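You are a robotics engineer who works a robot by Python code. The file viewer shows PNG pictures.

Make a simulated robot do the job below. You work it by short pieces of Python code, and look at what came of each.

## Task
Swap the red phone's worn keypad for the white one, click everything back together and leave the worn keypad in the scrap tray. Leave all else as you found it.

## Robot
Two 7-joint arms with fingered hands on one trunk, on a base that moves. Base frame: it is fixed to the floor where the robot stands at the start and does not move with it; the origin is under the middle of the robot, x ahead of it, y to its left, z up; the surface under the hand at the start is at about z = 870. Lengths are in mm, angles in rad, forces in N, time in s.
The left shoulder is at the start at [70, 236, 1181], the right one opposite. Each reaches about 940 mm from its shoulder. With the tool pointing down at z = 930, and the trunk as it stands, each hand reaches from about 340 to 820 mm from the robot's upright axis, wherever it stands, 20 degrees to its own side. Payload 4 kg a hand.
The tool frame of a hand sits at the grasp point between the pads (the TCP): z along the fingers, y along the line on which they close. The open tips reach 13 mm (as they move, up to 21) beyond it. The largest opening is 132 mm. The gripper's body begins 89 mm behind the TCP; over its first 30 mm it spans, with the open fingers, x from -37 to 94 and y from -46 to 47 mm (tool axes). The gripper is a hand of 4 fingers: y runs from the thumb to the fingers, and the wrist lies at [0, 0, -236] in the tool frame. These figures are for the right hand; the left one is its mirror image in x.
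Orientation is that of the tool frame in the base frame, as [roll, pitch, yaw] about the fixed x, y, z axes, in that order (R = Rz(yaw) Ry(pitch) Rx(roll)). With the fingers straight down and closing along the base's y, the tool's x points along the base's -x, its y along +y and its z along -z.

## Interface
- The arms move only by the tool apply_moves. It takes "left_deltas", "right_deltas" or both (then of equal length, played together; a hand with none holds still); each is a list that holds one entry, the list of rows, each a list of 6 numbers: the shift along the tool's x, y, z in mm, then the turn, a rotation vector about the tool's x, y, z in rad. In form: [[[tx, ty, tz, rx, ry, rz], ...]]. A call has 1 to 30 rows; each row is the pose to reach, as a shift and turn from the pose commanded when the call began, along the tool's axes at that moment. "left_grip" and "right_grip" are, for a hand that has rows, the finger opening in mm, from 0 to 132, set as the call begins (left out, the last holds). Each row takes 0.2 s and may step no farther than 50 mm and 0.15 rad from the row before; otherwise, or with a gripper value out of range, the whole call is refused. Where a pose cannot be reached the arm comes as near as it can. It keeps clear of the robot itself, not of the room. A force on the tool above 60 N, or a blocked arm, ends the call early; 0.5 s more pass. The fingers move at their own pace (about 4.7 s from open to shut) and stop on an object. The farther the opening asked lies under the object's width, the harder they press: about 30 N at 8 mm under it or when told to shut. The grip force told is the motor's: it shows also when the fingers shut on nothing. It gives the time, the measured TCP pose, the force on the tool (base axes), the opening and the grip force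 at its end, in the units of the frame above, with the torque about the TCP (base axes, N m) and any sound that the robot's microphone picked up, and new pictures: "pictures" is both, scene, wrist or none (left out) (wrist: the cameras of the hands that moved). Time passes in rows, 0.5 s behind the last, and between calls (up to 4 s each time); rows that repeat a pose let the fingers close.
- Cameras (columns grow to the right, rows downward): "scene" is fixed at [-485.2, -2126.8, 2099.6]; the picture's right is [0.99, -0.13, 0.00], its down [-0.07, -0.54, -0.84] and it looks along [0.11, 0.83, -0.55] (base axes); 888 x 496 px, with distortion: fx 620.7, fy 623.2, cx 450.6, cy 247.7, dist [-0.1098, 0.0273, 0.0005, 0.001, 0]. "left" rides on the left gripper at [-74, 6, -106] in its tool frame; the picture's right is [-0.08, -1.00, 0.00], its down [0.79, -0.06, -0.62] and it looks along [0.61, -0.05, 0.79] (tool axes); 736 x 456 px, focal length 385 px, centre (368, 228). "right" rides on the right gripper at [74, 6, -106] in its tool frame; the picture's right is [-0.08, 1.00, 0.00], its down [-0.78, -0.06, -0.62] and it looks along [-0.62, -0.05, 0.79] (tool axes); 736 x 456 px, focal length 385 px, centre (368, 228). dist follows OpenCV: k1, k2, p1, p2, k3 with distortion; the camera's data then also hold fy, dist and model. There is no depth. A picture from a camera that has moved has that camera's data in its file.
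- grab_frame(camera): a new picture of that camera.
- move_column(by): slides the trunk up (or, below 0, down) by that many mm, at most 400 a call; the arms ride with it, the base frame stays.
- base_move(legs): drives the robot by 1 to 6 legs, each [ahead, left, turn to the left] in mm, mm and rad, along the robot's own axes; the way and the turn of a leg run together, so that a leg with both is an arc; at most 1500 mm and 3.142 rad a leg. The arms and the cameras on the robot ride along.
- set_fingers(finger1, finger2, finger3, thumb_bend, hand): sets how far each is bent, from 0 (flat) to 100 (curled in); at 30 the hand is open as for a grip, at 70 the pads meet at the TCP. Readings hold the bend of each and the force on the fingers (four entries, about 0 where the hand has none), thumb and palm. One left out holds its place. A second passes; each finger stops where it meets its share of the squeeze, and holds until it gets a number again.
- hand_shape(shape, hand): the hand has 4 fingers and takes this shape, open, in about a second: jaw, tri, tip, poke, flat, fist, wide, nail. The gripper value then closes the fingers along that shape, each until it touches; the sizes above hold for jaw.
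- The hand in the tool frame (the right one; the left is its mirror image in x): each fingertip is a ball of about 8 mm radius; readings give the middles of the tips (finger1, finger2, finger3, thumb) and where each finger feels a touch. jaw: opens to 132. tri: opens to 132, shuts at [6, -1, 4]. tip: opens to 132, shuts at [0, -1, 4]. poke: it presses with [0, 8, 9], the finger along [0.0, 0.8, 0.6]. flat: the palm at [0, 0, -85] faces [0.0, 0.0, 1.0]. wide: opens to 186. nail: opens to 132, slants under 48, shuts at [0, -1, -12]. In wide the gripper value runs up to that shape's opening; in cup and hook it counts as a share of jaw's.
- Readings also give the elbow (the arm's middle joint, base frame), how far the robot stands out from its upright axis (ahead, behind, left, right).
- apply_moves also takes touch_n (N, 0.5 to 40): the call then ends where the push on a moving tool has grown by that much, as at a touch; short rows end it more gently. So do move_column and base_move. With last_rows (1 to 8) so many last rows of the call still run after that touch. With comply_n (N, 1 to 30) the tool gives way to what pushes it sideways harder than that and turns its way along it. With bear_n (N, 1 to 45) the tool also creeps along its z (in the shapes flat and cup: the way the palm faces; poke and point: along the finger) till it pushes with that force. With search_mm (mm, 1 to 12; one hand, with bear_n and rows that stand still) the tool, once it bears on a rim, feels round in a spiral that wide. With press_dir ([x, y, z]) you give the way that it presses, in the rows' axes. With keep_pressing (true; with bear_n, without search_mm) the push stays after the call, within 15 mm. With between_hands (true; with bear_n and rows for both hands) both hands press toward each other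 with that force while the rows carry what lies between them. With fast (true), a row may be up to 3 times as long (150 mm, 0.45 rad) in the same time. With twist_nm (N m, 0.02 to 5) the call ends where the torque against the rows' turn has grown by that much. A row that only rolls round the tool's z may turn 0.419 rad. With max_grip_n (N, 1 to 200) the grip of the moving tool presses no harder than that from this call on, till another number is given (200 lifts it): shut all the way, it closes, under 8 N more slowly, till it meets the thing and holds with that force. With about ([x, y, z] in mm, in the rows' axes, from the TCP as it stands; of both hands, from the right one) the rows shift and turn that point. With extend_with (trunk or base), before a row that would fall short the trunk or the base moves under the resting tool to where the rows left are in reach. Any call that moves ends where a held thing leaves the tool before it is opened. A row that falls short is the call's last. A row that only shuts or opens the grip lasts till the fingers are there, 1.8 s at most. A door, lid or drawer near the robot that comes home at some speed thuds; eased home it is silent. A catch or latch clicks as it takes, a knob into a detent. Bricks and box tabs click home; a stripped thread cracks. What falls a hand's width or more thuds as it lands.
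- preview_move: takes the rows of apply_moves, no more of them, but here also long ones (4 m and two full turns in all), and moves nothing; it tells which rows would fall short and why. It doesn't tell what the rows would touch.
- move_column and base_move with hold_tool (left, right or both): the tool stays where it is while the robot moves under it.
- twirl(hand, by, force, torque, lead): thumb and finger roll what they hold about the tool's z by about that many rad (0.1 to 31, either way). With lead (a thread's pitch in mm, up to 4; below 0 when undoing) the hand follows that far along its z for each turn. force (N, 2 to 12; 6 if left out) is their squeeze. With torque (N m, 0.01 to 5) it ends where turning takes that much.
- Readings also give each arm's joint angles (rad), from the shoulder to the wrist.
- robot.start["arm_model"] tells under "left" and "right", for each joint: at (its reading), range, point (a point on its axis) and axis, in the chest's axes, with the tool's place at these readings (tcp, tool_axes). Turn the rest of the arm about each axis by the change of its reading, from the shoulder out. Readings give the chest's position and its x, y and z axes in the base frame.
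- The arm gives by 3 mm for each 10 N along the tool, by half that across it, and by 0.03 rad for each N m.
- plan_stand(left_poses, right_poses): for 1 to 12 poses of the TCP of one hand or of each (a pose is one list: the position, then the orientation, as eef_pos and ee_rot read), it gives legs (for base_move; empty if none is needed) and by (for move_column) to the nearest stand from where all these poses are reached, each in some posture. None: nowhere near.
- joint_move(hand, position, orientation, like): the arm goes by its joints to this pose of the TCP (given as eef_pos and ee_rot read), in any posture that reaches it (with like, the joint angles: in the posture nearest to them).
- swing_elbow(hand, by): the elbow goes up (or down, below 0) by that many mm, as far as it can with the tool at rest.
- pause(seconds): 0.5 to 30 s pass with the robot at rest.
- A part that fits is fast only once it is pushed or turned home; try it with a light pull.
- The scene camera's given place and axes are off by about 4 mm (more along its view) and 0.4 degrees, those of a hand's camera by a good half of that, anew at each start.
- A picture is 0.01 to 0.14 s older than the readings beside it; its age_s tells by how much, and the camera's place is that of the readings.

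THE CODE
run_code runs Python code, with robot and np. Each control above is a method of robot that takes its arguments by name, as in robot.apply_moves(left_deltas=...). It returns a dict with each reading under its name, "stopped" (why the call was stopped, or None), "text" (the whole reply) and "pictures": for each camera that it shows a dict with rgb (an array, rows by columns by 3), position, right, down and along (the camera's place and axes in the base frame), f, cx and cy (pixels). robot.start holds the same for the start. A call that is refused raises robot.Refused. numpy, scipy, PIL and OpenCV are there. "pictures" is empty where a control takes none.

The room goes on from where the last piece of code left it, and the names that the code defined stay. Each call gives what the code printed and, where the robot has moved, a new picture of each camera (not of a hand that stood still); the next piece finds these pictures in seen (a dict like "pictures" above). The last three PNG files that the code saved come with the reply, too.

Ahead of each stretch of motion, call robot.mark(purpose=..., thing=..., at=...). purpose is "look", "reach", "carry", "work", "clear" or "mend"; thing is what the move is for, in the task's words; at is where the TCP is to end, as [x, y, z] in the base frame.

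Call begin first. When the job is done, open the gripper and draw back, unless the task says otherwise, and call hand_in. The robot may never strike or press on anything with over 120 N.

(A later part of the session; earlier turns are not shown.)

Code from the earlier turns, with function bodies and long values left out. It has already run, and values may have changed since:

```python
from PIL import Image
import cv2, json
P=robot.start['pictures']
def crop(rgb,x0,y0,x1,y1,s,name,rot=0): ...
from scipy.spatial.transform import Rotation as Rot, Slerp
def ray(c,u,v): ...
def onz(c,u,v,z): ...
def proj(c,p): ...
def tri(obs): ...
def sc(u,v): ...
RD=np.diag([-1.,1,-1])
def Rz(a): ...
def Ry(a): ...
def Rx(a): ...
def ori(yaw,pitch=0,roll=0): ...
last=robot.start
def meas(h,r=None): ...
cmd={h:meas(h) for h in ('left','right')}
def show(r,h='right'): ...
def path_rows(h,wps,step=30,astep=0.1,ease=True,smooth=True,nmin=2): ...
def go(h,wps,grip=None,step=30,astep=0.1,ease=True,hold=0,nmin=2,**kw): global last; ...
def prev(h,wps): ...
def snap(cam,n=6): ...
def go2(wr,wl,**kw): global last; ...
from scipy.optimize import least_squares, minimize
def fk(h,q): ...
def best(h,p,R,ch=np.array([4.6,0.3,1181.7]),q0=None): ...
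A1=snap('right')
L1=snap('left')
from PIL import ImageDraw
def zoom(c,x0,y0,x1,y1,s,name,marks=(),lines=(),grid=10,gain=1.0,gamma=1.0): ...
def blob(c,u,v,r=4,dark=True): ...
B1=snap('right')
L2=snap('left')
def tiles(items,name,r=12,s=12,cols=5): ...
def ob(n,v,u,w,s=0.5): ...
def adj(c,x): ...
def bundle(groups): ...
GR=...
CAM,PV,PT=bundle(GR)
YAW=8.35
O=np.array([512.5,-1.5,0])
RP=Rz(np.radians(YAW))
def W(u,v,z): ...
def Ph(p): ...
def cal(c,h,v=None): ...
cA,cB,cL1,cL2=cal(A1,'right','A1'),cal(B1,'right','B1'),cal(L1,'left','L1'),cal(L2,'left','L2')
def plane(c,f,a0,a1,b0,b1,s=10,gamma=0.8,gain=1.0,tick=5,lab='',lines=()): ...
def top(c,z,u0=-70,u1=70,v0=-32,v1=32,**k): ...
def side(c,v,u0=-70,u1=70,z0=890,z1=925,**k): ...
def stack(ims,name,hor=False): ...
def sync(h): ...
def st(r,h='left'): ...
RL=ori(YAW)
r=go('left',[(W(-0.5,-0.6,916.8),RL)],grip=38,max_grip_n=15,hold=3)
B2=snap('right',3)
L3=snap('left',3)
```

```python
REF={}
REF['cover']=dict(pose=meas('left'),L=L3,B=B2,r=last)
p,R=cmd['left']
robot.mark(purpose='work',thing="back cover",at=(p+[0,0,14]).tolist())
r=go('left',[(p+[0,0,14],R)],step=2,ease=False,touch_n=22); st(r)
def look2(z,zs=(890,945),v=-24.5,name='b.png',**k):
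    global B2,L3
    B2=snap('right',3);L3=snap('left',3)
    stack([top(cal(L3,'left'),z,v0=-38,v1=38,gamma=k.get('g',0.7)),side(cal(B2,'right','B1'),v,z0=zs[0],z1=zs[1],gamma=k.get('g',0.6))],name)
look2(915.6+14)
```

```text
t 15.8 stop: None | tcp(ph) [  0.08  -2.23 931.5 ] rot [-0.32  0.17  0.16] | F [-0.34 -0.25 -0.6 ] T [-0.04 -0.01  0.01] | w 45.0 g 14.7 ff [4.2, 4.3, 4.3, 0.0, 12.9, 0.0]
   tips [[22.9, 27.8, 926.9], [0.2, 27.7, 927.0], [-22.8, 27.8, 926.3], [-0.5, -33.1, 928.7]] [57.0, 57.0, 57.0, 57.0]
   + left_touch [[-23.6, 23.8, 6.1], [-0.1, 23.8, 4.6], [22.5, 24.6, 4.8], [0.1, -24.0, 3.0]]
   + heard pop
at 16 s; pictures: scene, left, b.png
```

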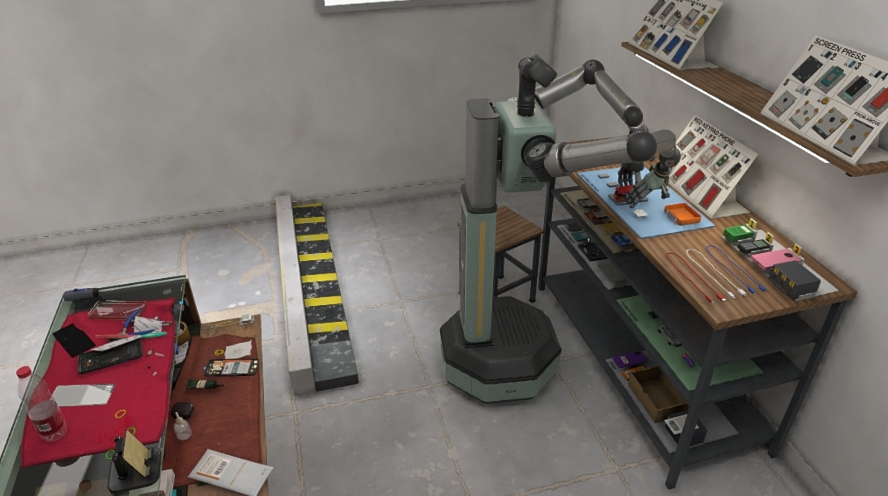

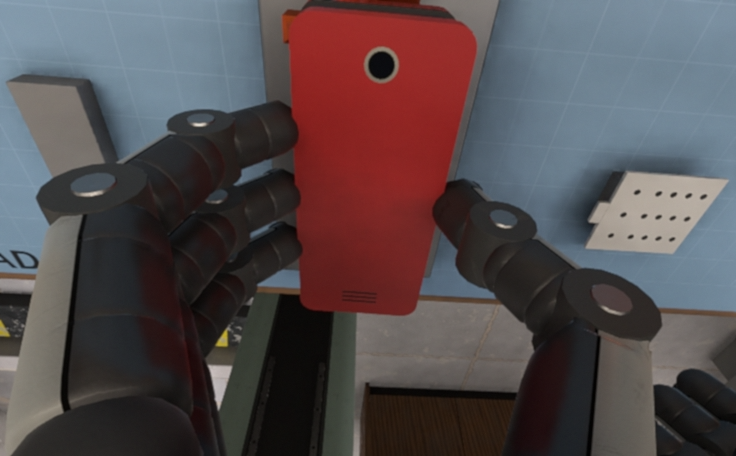

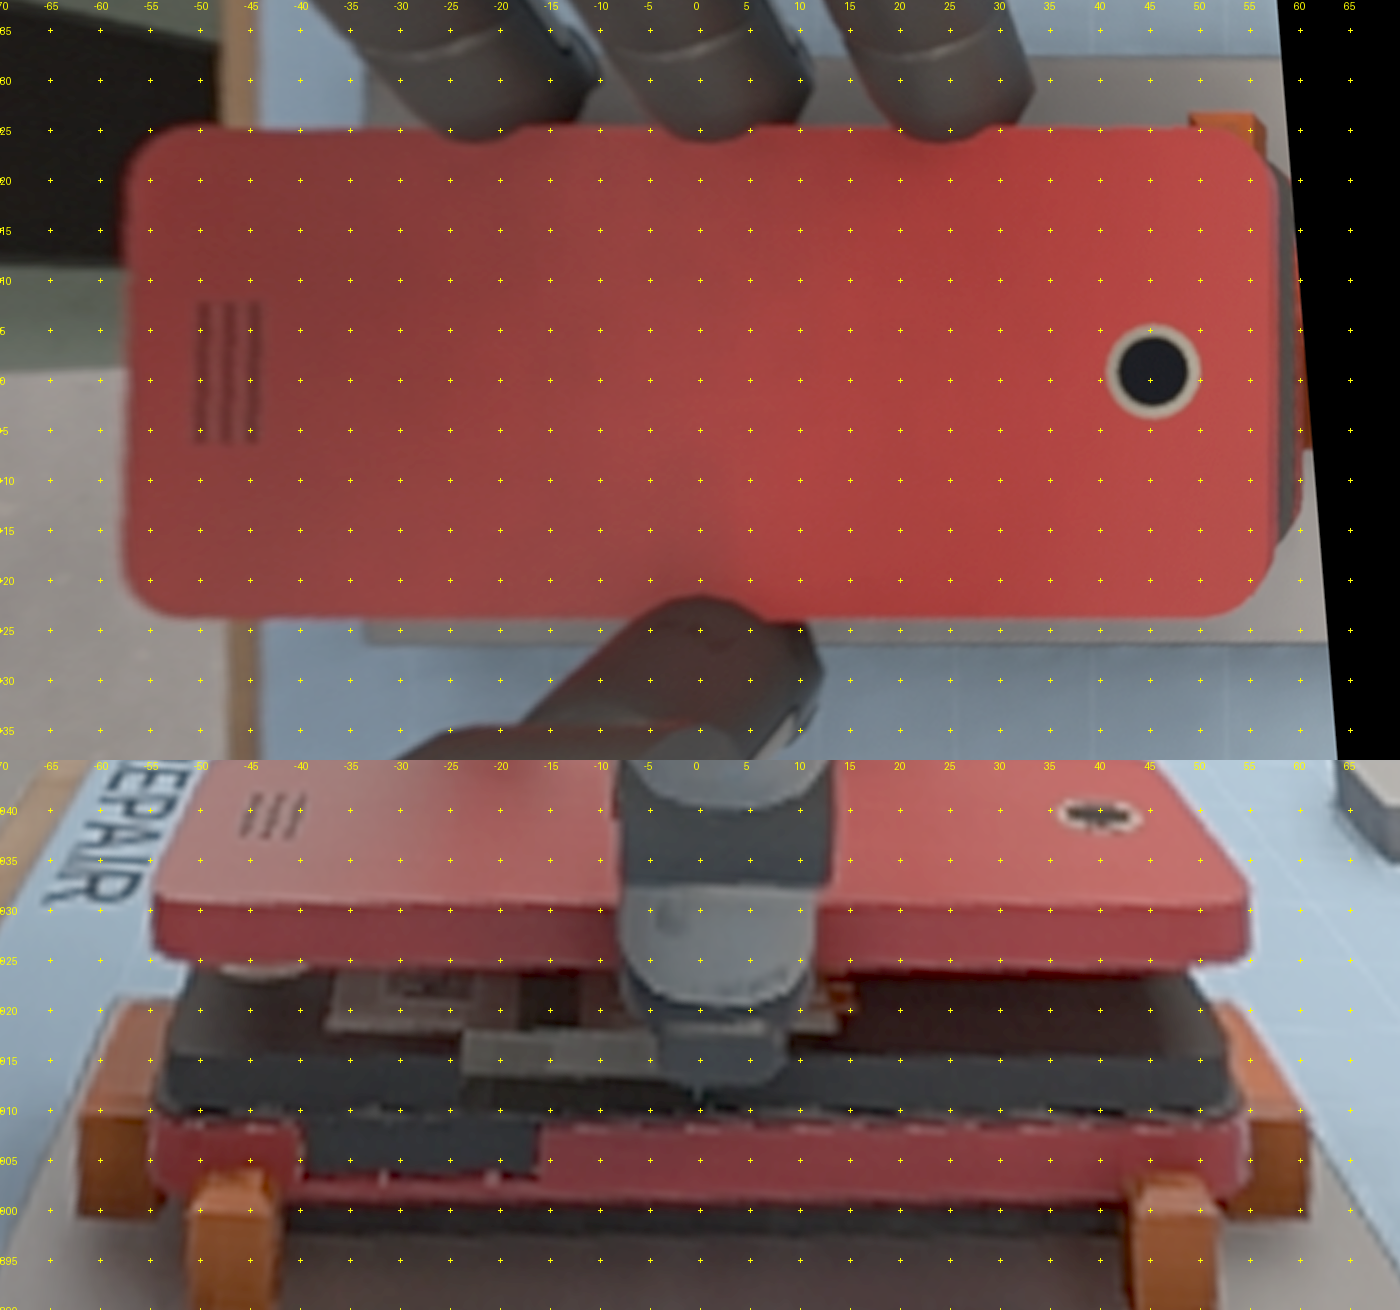

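```python
def camR(c):
    Rc=np.array([c['right'],c['down'],c['along']]).T
    U,_,Vt=np.linalg.svd(Rc);return U@Vt
MNT={}
for h in ('left','right'):
    p,R=meas(h,robot.start);c=P[h]
    MNT[h]=(R.T@(c['position']-p),R.T@camR(c));print(h,MNT[h][0])
def tcp_of(c,h):
    R=camR(c)@MNT[h][1].T;return c['position']-R@MNT[h][0],R
def pp(pr): return (Ph(pr[0]),np.degrees(Rot.from_matrix(RP.T@pr[1]@RD.T).as_rotvec()))
print(pp(tcp_of(L3,'left')),pp(tcp_of(seen['left'],'left')),pp(meas('left')))
print(pp(tcp_of(REF['cover']['L'],'left')),pp(REF['cover']['pose']))
print(pp(tcp_of(L2,'left')))
print(pp(cmd['left']))
for c in (B1,REF['cover']['B'],B2): print(pp(tcp_of(c,'right')))
# check against the static keypad dots
for c in (L2,REF['cover']['L'],L3):
    k=cal(c,'left');e=[]
    for n in ('dF0','dF2','dM1','dM3','dN1','dN4'):
        q=proj(k,PT[n]);e.append(np.array(blob(k,*q,6))-q)
    print(np.mean(e,0),np.std(e,0))
```

```text
left [ -73.88    6.08 -106.55]
right [  74.4     4.28 -104.63]
(array([  1.29,  -0.6 , 930.84]), array([-0.31,  0.12,  0.05])) (array([  1.29,  -0.6 , 930.84]), array([-0.31,  0.12,  0.05])) (array([  0.08,  -2.23, 931.5 ]), array([-0.32,  0.17,  0.16]))
(array([  0.85,  -1.21, 916.41]), array([-0.44,  0.09, -0.08])) (array([  0.75,   0.29, 916.9 ]), array([-0.32,  0.17,  0.16]))
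(array([ 19.17,  -0.55, 985.52]), array([-0.08, -0.02, -0.02]))
(array([ -0.5,  -0.6, 930.8]), array([0., 0., 0.]))
(array([  -8.25, -141.56,  957.96]), array([ 17.44, -17.56,  88.76]))
(array([  -8.1 , -141.67,  957.88]), array([ 17.47, -17.56,  88.76]))
(array([  -8.09, -141.66,  957.9 ]), array([ 17.47, -17.57,  88.76]))
[-0.18  0.22] [0.02 0.02]
[0.77 1.19] [0.14 0.05]
[-1.58 -0.35] [0.16 0.09]
at 16 s; pictures: none, as the robot has not moved
```

```python
PAD={'a':(-4.9,125.0),'b':(-4.9,210.0),'c':(140.4,125.0),'d':(140.4,210.0)}
u,v=PAD['d']
robot.mark(purpose='carry',thing="back cover",at=W(u,v,890).tolist())
r=go('left',[(W(10,20,945),RL),(W(u-12,v-18,932),RL),(W(u-.5,v-.6,912),RL,20),(W(u-.5,v-.6,895),RL,10)]); st(r)
r=go('left',[(W(u-.5,v-.6,887.5),RL)],step=1.2,ease=False,touch_n=2); st(r)
B2=snap('right',3);L3=snap('left',3)
cB2=cal(B2,'right','B1')
stack([top(cal(L3,'left'),889.5,u-70,u+70,v-38,v+38,gamma=0.7),side(cB2,v-24.3,u-70,u+70,870,910)],'a.png')
stack([top(cB2,914,gamma=0.6),side(cB2,-23,gamma=0.6)],'b.png')
```

```text
t 19.5 stop: None | tcp(ph) [140.81 208.06 896.7 ] rot [-0.09 -0.11  0.05] | F [-0.06  0.31 -0.6 ] T [ 0.    0.01 -0.01] | w 45.0 g 14.7 ff [4.2, 4.4, 4.3, 0.0, 12.9, 0.1]
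   tips [[163.7, 238.1, 892.3], [141.0, 238.1, 892.4], [118.0, 238.1, 891.5], [140.1, 177.3, 893.7]] [57.0, 57.0, 57.0, 57.0]
   + left_touch [[-22.8, 24.1, 4.7], [-0.1, 24.3, 4.8], [22.4, 23.8, 5.4], [0.3, -24.2, 1.8]]
t 21.0 stop: stopped in row 5 (left hand): the force on the tool changed by as much as was asked; the commanded pose now lies on the row's line, as far along as the tool got | tcp(ph) [139.86 209.21 892.3 ] rot [-0.09 -0.11  0.05] | F [-0.03  0.51  0.3 ] T [-0.01  0.03 -0.02] | w 45.0 g 15.2 ff [4.4, 4.5, 4.6, 0.1, 13.5, 0.0]
   tips [[162.7, 239.2, 887.9], [140.0, 239.2, 888.0], [117.0, 239.3, 887.1], [139.2, 178.4, 889.3]] [57.0, 57.0, 57.0, 57.0]
   + left_touch [[-23.5, 24.0, 5.0], [0.4, 24.4, 5.6], [23.4, 23.9, 5.1], [0.8, -23.7, 3.5]]
   + stopped in row 5 (left hand) the force on the tool changed by as much as was asked; the commanded pose now lies on the row's line, as far along as the tool got
at 21 s; pictures: scene, left, a.png, b.png
```

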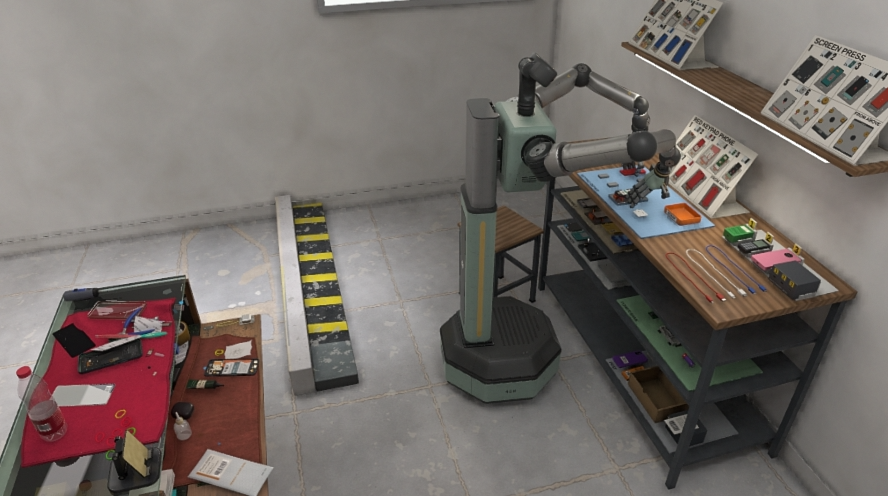

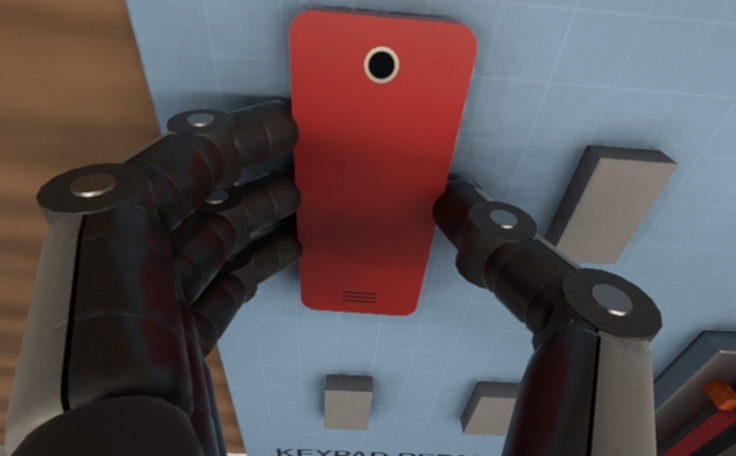

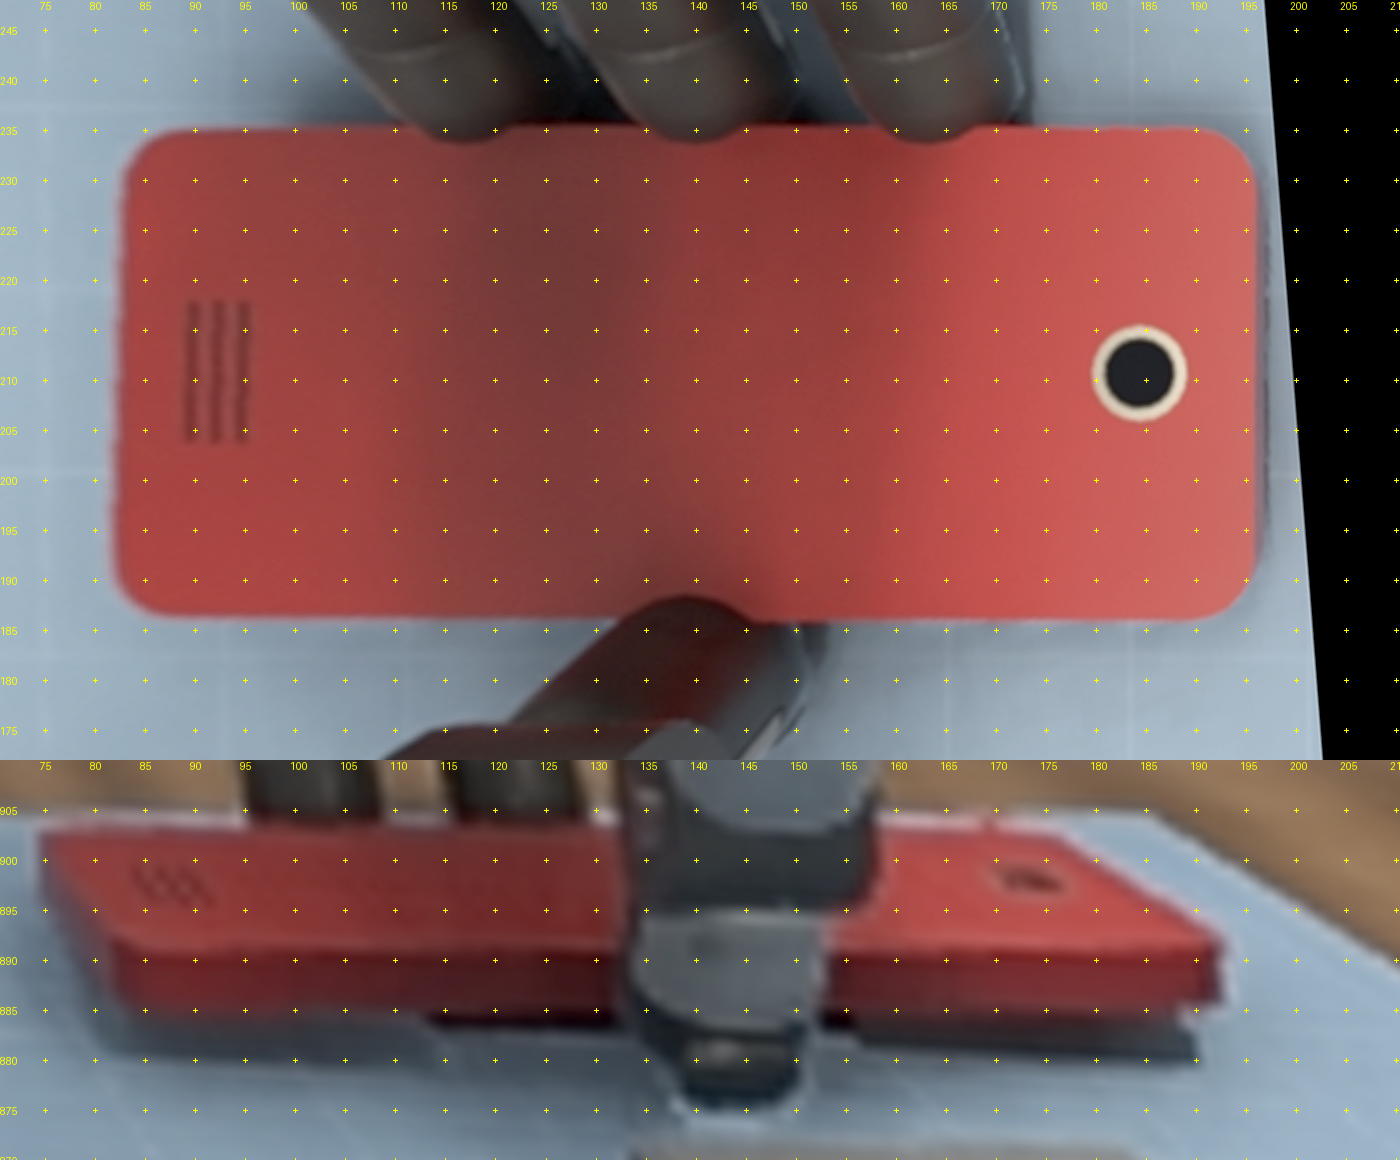

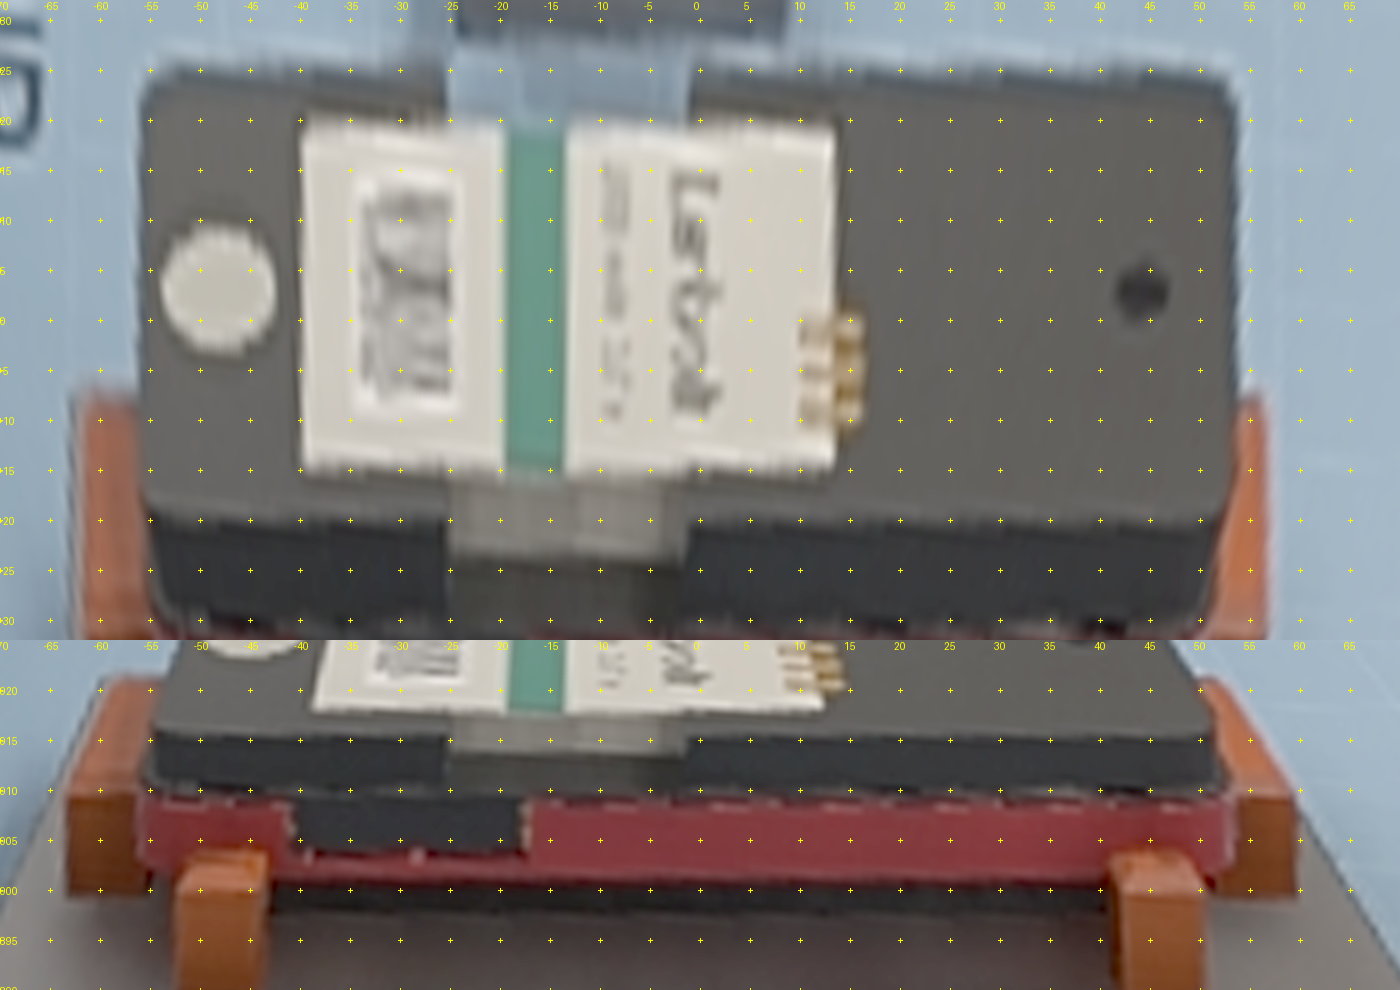

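```python
REF['cover']['pad']=cmd['left']
def release_go(h,grip,wps,wait=3,up=0.6,step=30,astep=0.1,**kw):
    global last
    p,R=cmd[h]
    rows,end=path_rows(h,wps,step,astep)
    pre=[[float(x) for x in R.T@np.array([0,0,up*(i+1)/wait])]+[0.,0.,0.] for i in range(wait)]
    r=robot.apply_moves(**{h+'_deltas':[pre+rows],h+'_grip':grip},**kw);last=r
    cmd[h]=end if not r['stopped'] else meas(h,r)
    return r
robot.mark(purpose='clear',thing="back cover",at=W(u-4,v-4,925).tolist())
r=release_go('left',60,[(W(u-.5,v-.6,912),RL,10),(W(u-4,v-4,925),RL,20)]); st(r)
Lcov=snap('left',3)
robot.mark(purpose='reach',thing="battery",at=W(-8,1,945).tolist())
r=robot.hand_shape(shape='nail',hand='left'); last=r; st(r)
r=go('left',[(W(u-30,v-40,950),RL),(W(5,20,955),RL),(W(-8,1,945),RL,20)],grip=46,step=24); st(r)
B2=snap('right',3);L3=snap('left',3)
zoom(B2,250,175,520,400,5,'a.png',gamma=0.6)
zoom(L3,150,0,600,320,3,'b.png',gamma=0.6,grid=20)
```

```text
t 23.9 stop: None | tcp(ph) [138.12 204.21 925.1 ] rot [0.09 0.17 0.11] | F [ 0.28 -0.14 -0.5 ] T [ 0.    0.01 -0.01] | w 59.9 g 0.0 ff [0.0, 0.1, 0.1, 0.0, 0.0, 0.1]
   tips [[161.7, 241.7, 920.6], [137.6, 240.6, 920.4], [115.0, 241.5, 919.9], [137.7, 164.4, 921.8]] [52.0, 52.0, 52.0, 52.0]
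t 24.8 stop: None | tcp(ph) [138.25 204.39 924.7 ] rot [0.09 0.23 0.11] | F [0.86 0.38 0.6 ] T [0.02 0.03 0.01] | w 131.9 g 0.2 ff [0.0, 0.0, 0.0, 0.0, 0.0, 0.0]
   tips [[160.9, 304.3, 936.4], [137.5, 278.9, 919.8], [114.4, 303.7, 935.9], [138.2, 132.2, 919.8]] [4.0, 30.0, 4.0, 31.0]
t 28.4 stop: None | tcp(ph) [ -6.99  -0.09 946.4 ] rot [0.09 0.23 0.05] | F [-0.76  0.31  0.4 ] T [ 0.    0.   -0.01] | w 47.8 g 0.1 ff [0.0, 0.0, 0.0, 0.0, 0.0, 0.0]
   tips [[16.4, 101.1, 957.1], [-6.5, 30.5, 957.6], [-29.5, 102.1, 958.5], [-7.1, -33.3, 958.2]] [2.0, 60.0, 1.0, 42.0]
at 28 s; pictures: scene, left, a.png, b.png
```

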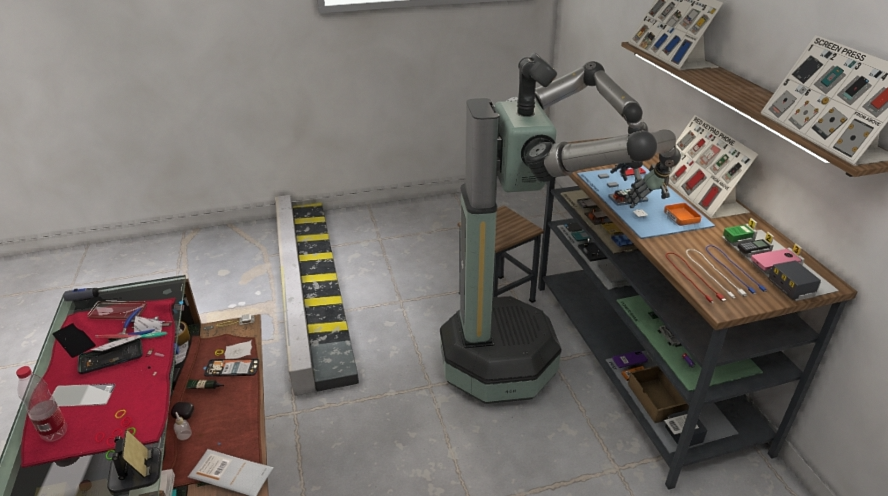

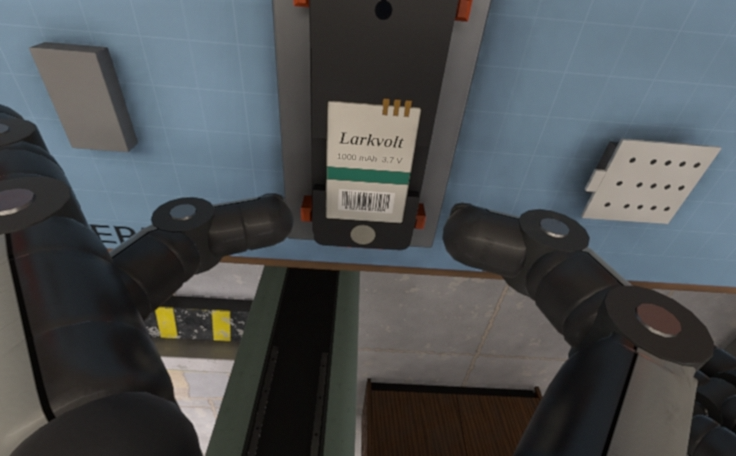

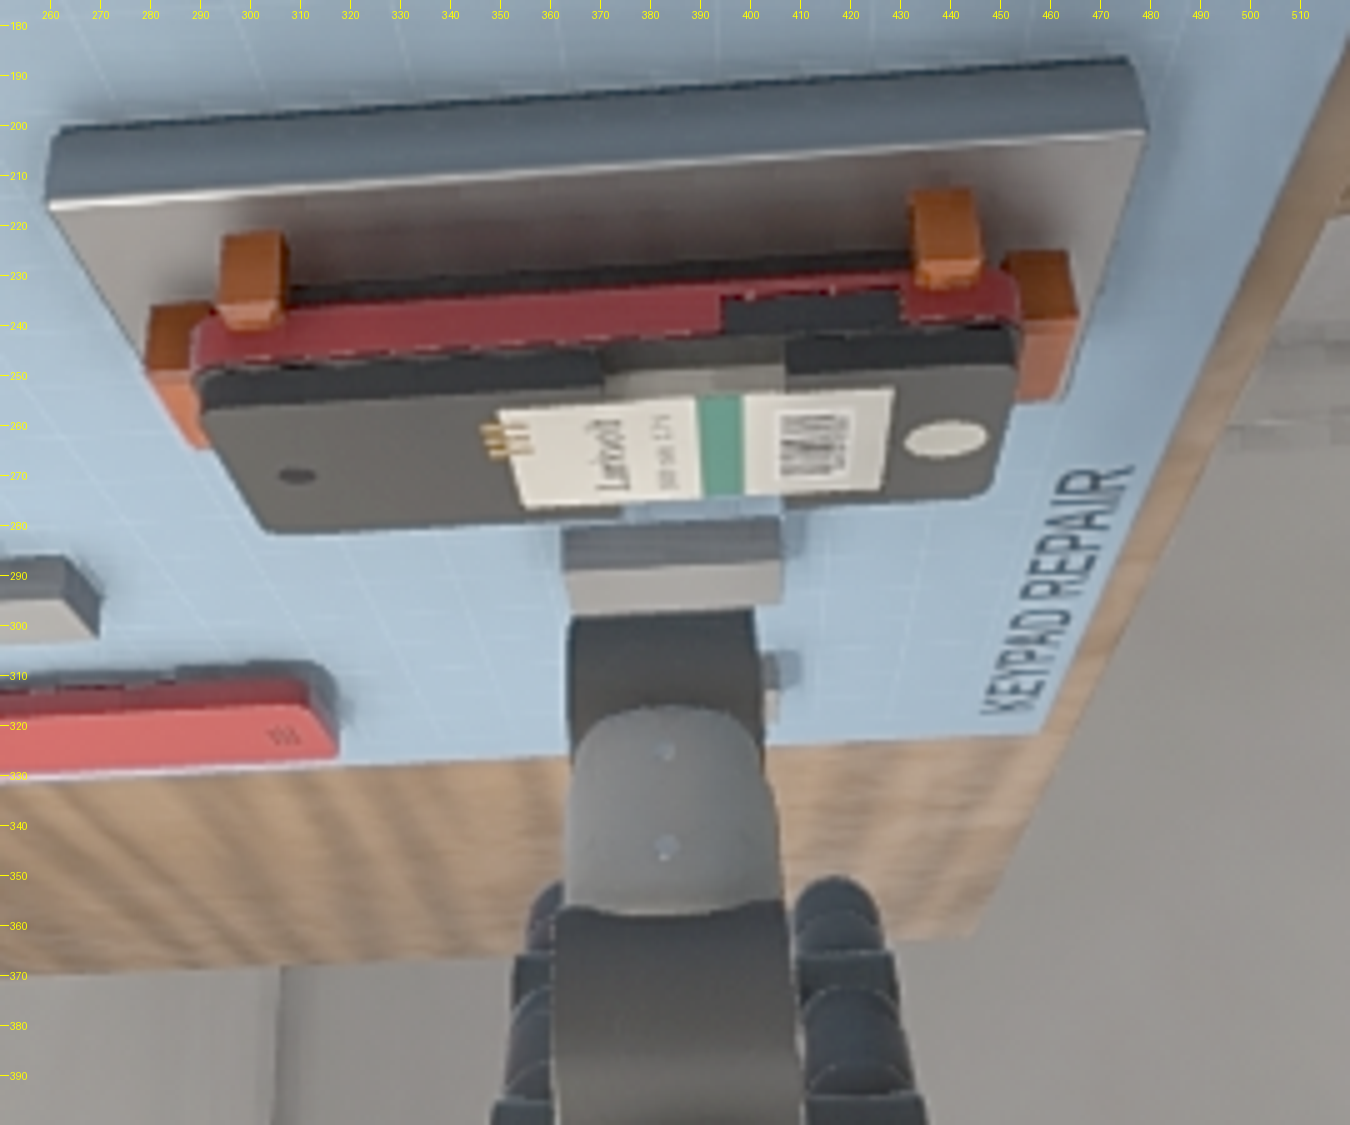

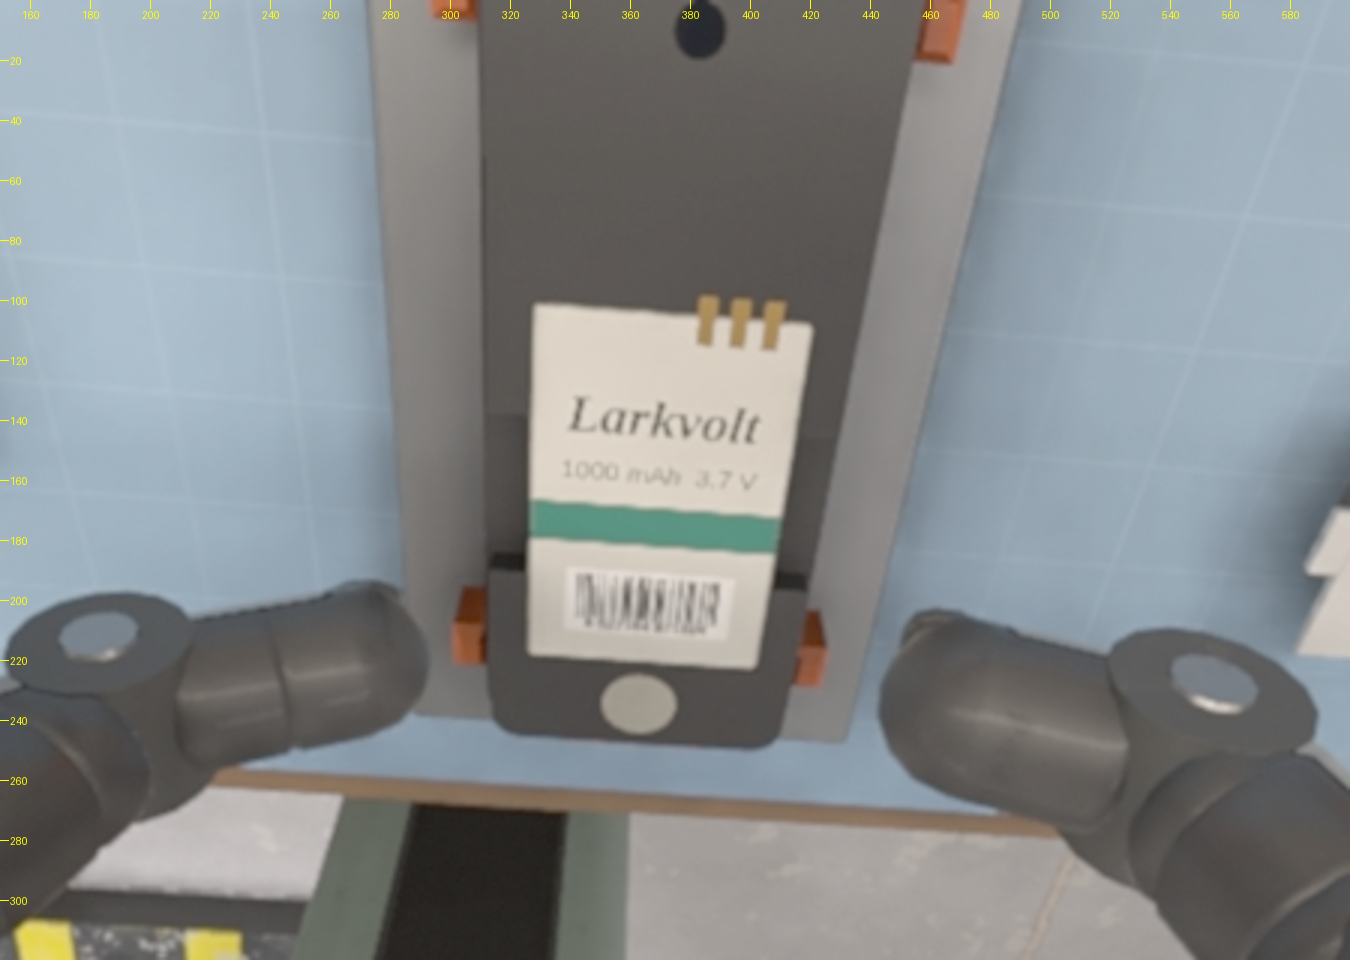

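```python
def toolcam(c,h):
    k=cal(c,h);p,R=tcp_of(c,h);d=dict(k)
    d['position']=R.T@(k['position']-p)
    for n in('right','down','along'): d[n]=R.T@k[n]
    return d
def onx(c,u,v,x):
    o,d=ray(c,u,v);return o+d*(x-o[0])/d[0]
tc=toolcam(L3,'left');print(tc['position'])
print('fj',onx(tc,183,212,-9.5),'tj',onx(tc,554,227,-11.5))
print('fball',onx(tc,268,221,0),'tball',onx(tc,474,236,0),last['left_fingertips'])
zoom(L3,220,180,310,260,8,'a.png',gamma=0.5,gain=1.5)
zoom(L3,430,190,520,270,8,'b.png',gamma=0.5,gain=1.5)
stack([Image.open('a.png').copy(),Image.open('b.png').copy()],'a.png',True)
Lnail=L3
# pose refinement from static points
def pnp(c,h,obs,sp=0.7,sa=0.002):
    k=cal(c,h)
    f=lambda x:np.concatenate([(proj(adj(k,x),p)-[u,v])/s for p,u,v,s in obs]+[x/[sp,sp,sp,sa,sa,sa]])
    s=least_squares(f,np.zeros(6),x_scale=[1,1,1,.002,.002,.002])
    print('pnp',s.x[:3],np.degrees(s.x[3:]),'rms',np.sqrt((s.fun[:-6]**2).mean()).round(2),len(obs))
    return adj(k,s.x)
def dotobs(c,h,names=None,r=5):
    k=cal(c,h);o=[]
    for n in names or [n for n in PT if GR[0](n)]:
        q=proj(k,PT[n])
        if 8<q[0]<728 and 8<q[1]<448: o.append((PT[n],*blob(k,*q,r),.3))
    return o
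def gray(c): return cv2.GaussianBlur(c['rgb'].astype(np.float32).mean(2),(0,0),0.7)
def match(c0,c1,u,v,r=7,s=5):
    g0,g1=gray(c0),gray(c1);u0,v0=int(u),int(v)
    t=g0[v0-r:v0+r+1,u0-r:u0+r+1];a=g1[v0-r-s:v0+r+s+1,u0-r-s:u0+r+s+1]
    m=cv2.matchTemplate(a,t,cv2.TM_CCOEFF_NORMED);j,i=np.unravel_index(m.argmax(),m.shape)
    if not(0<i<2*s and 0<j<2*s): return u,v,0
    f=lambda a,b,c:0.5*(a-c)/(a-2*b+c)
    return u+i-s+f(*m[j,i-1:i+2]),v+j-s+f(*m[j-1:j+2,i]),m.max()
def refB(c):
    o=[]
    for p in [PT[n] for n in PT if GR[0](n) or n in('plNR','plFR','matNL','matFL','cFR','cNL','aFL','aNL','bNL')]+[onz(cB,466,280,877.5),onz(cB,457,305,877.5),onz(cB,140,135,900)]:
        u,v,q=match(B1,c,*proj(cB,p))
        if q>0.93: o.append((p,u,v,.15))
    return pnp(c,'right',o)
kB=refB(B2)
kL=pnp(L3,'left',dotobs(L3,'left')+[(PT['plNR'],432,247.3,.5)])
stack([top(kL,914.5,-60,60,gamma=0.5),top(kB,914.5,-60,60,gamma=0.6)],'b.png')
stack([side(kB,-17,-40,20,900,925,s=20,gamma=0.6),side(kB,-23,-40,20,900,925,s=20,gamma=0.6)],'c.png')
for a,b in [((328,100.7),(355,276.5)),((421,107.5),(349.5,257)),((402,222.8),(428.8,252.5)),((325.7,217.7),(426,272.8))]:
    q=tri([(kL,*a),(kB,*b)]);print(Ph(q[0]),q[1])
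```

```text
[ -73.24    6.69 -107.08]
fj [ -9.5   51.62 -24.09] tj [-11.5  -49.62 -22.35]
fball [  0.    32.15 -13.41] tball [  0.   -31.66 -14.15] [[-23.4, 101.2, -10.6], [-0.5, 30.6, -11.2], [22.5, 102.2, -11.8], [0.2, -33.2, -11.9]]
pnp [-0.33 -1.6  -1.24] [0.   0.05 0.  ] rms 0.77 23
pnp [ 0.71 -0.68 -0.77] [ 0.05  0.08 -0.06] rms 0.23 16
[ 14.47  17.26 913.89] [array([-0.02,  0.05]), array([-0.02, -0.01])]
[ 14.63 -16.8  913.93] [array([-0.12,  0.33]), array([-0.17, -0.06])]
[-38.43 -16.95 914.19] [array([ 0.04, -0.13]), array([0.08, 0.05])]
[-38.46  17.45 914.08] [array([ 0.06, -0.24]), array([0.13, 0.09])]
at 28 s; pictures: a.png, b.png, c.png
```

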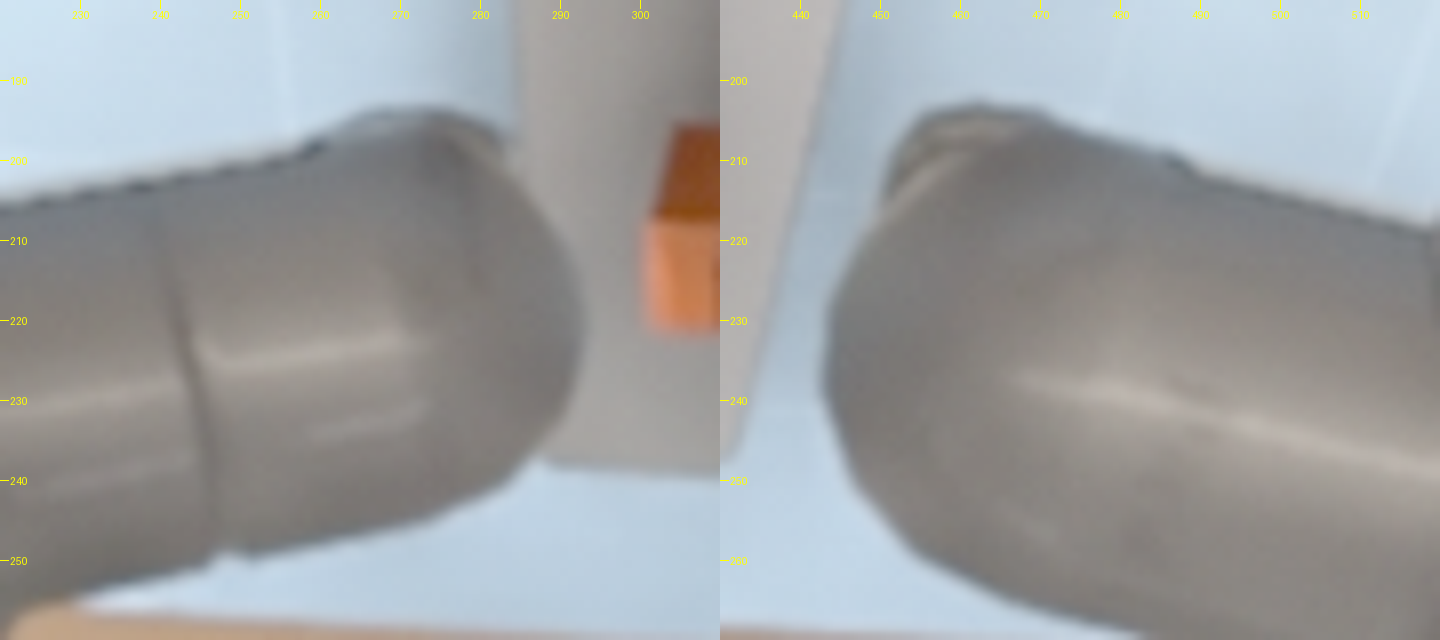

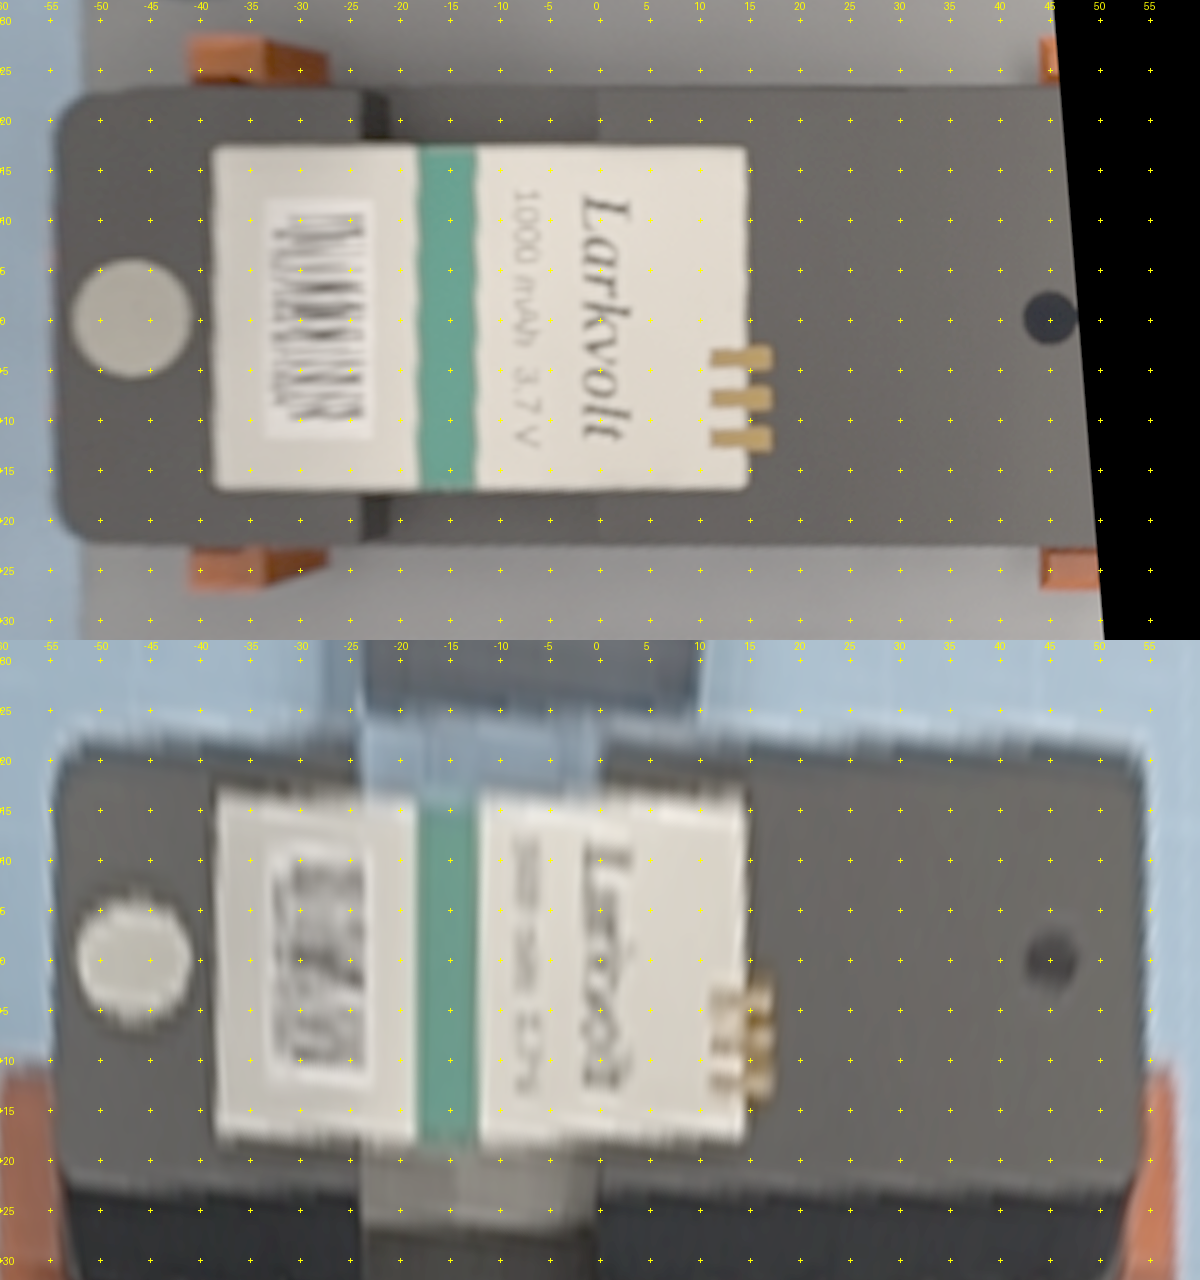

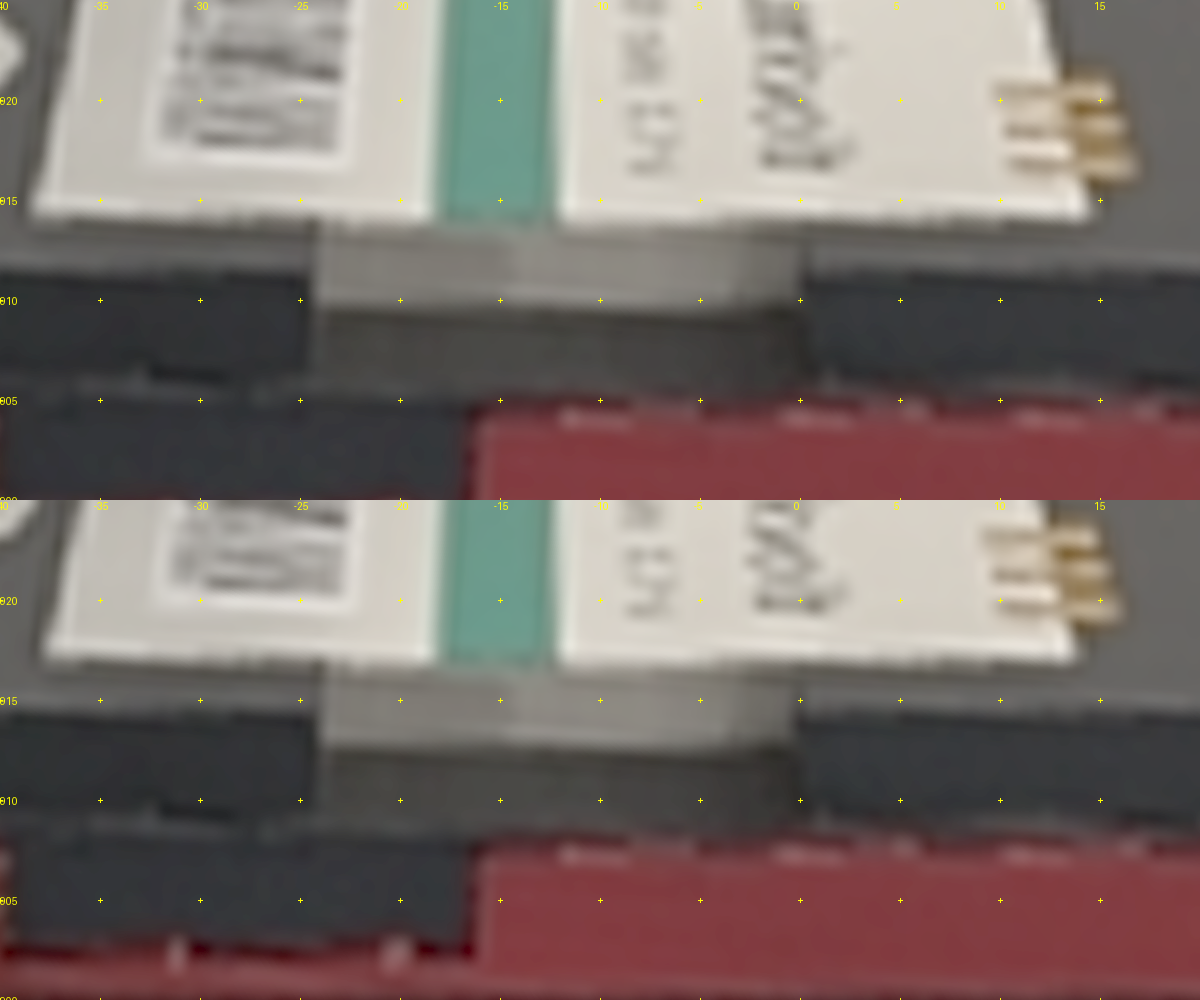

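```python
print('fnail',onx(tc,282,197,-4),'tnail',onx(tc,453,207,-4.5))
print(pp(cmd['left']),pp(tcp_of(L3,'left')))
def truetcp(k,h):
    # tool pose implied by a refined camera
    R0_=Rot.from_rotvec(CAM[h][3:]).as_matrix();Rc=camR(k)@R0_.T
    c={'position':k['position']-Rc@CAM[h][:3]};c['right'],c['down'],c['along']=Rc.T
    return tcp_of(c,h)
print(pp(truetcp(kL,'left')))
Lbat0=kL;Bbat0=kB
def onu(c,u,v,uu):
    o,d=ray(c,u,v);o=Ph(o);d=RP.T@d;return o+d*(uu-o[0])/d[0]
t=Ph(truetcp(kL,'left')[0])
print(onu(kL,282,197,t[0]+4),onu(kL,453,207,t[0]+4.5),onu(kL,293,222,t[0]),onu(kL,443,236,t[0]))
def onv(c,u,v,vv):
    o,d=ray(c,u,v);o=Ph(o);d=RP.T@d;return o+d*(vv-o[1])/d[1]
print(onv(kB,382,297.5,-53))
```

```text
fnail [-4.   29.03 -5.8 ] tnail [ -4.5  -25.51  -5.56]
(array([ -8.,   1., 945.]), array([0., 0., 0.])) (array([ -8.8 ,  -0.05, 945.22]), array([ 0.04,  0.14, -0.07]))
(array([ -7.62,  -0.84, 945.32]), array([0.02, 0.08, 0.03]))
[ -3.62  28.19 951.13] [ -3.12 -26.36 950.84] [ -7.62  23.75 958.41] [ -7.62 -22.59 960.44]
[ -7.05 -53.   956.41]
at 28 s; pictures: none, as the robot has not moved
```

```python
robot.mark(purpose='reach',thing="battery",at=W(-12.3,0.3,912).tolist())
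r=go('left',[(W(-12.3,0.3,922),RL),(W(-12.3,0.3,912),RL,6)],grip=35,step=12); st(r)
def refL(c,extra=(),names=None): return pnp(c,'left',dotobs(c,'left',names,r=5.5)+list(extra))
def both(names=None):
    global B2,L3,kB,kL
    B2=snap('right',3);L3=snap('left',3);kB=refB(B2);kL=refL(L3,names=names)
    print('true tcp',pp(truetcp(kL,'left')),'cmd',pp(cmd['left']))
both()
stack([top(kL,916,-60,60,-40,40,gamma=0.5),side(kB,-22,-60,60,895,935,gamma=0.6)],'a.png')
```

```text
t 29.9 stop: None | tcp(ph) [-12.13   2.08 912.  ] rot [0.09 0.23 0.05] | F [-0.62 -0.11  0.1 ] T [-0.   -0.02 -0.01] | w 33.4 g 0.0 ff [0.0, 0.2, 0.0, 0.1, 0.1, 0.0]
   tips [[11.0, 100.0, 920.0], [-11.3, 27.3, 922.7], [-34.7, 104.2, 924.1], [-11.9, -25.1, 923.9]] [4.0, 64.0, 2.0, 47.0]
pnp [-0.34 -1.6  -1.2 ] [-0.    0.05  0.01] rms 0.73 23
pnp [ 0.82  0.27 -0.55] [-0.    0.08  0.01] rms 0.19 10
true tcp (array([-11.61,   0.25, 911.09]), array([ 0.03,  0.27, -0.08])) cmd (array([-12.3,   0.3, 912. ]), array([0., 0., 0.]))
at 30 s; pictures: scene, left, a.png
```

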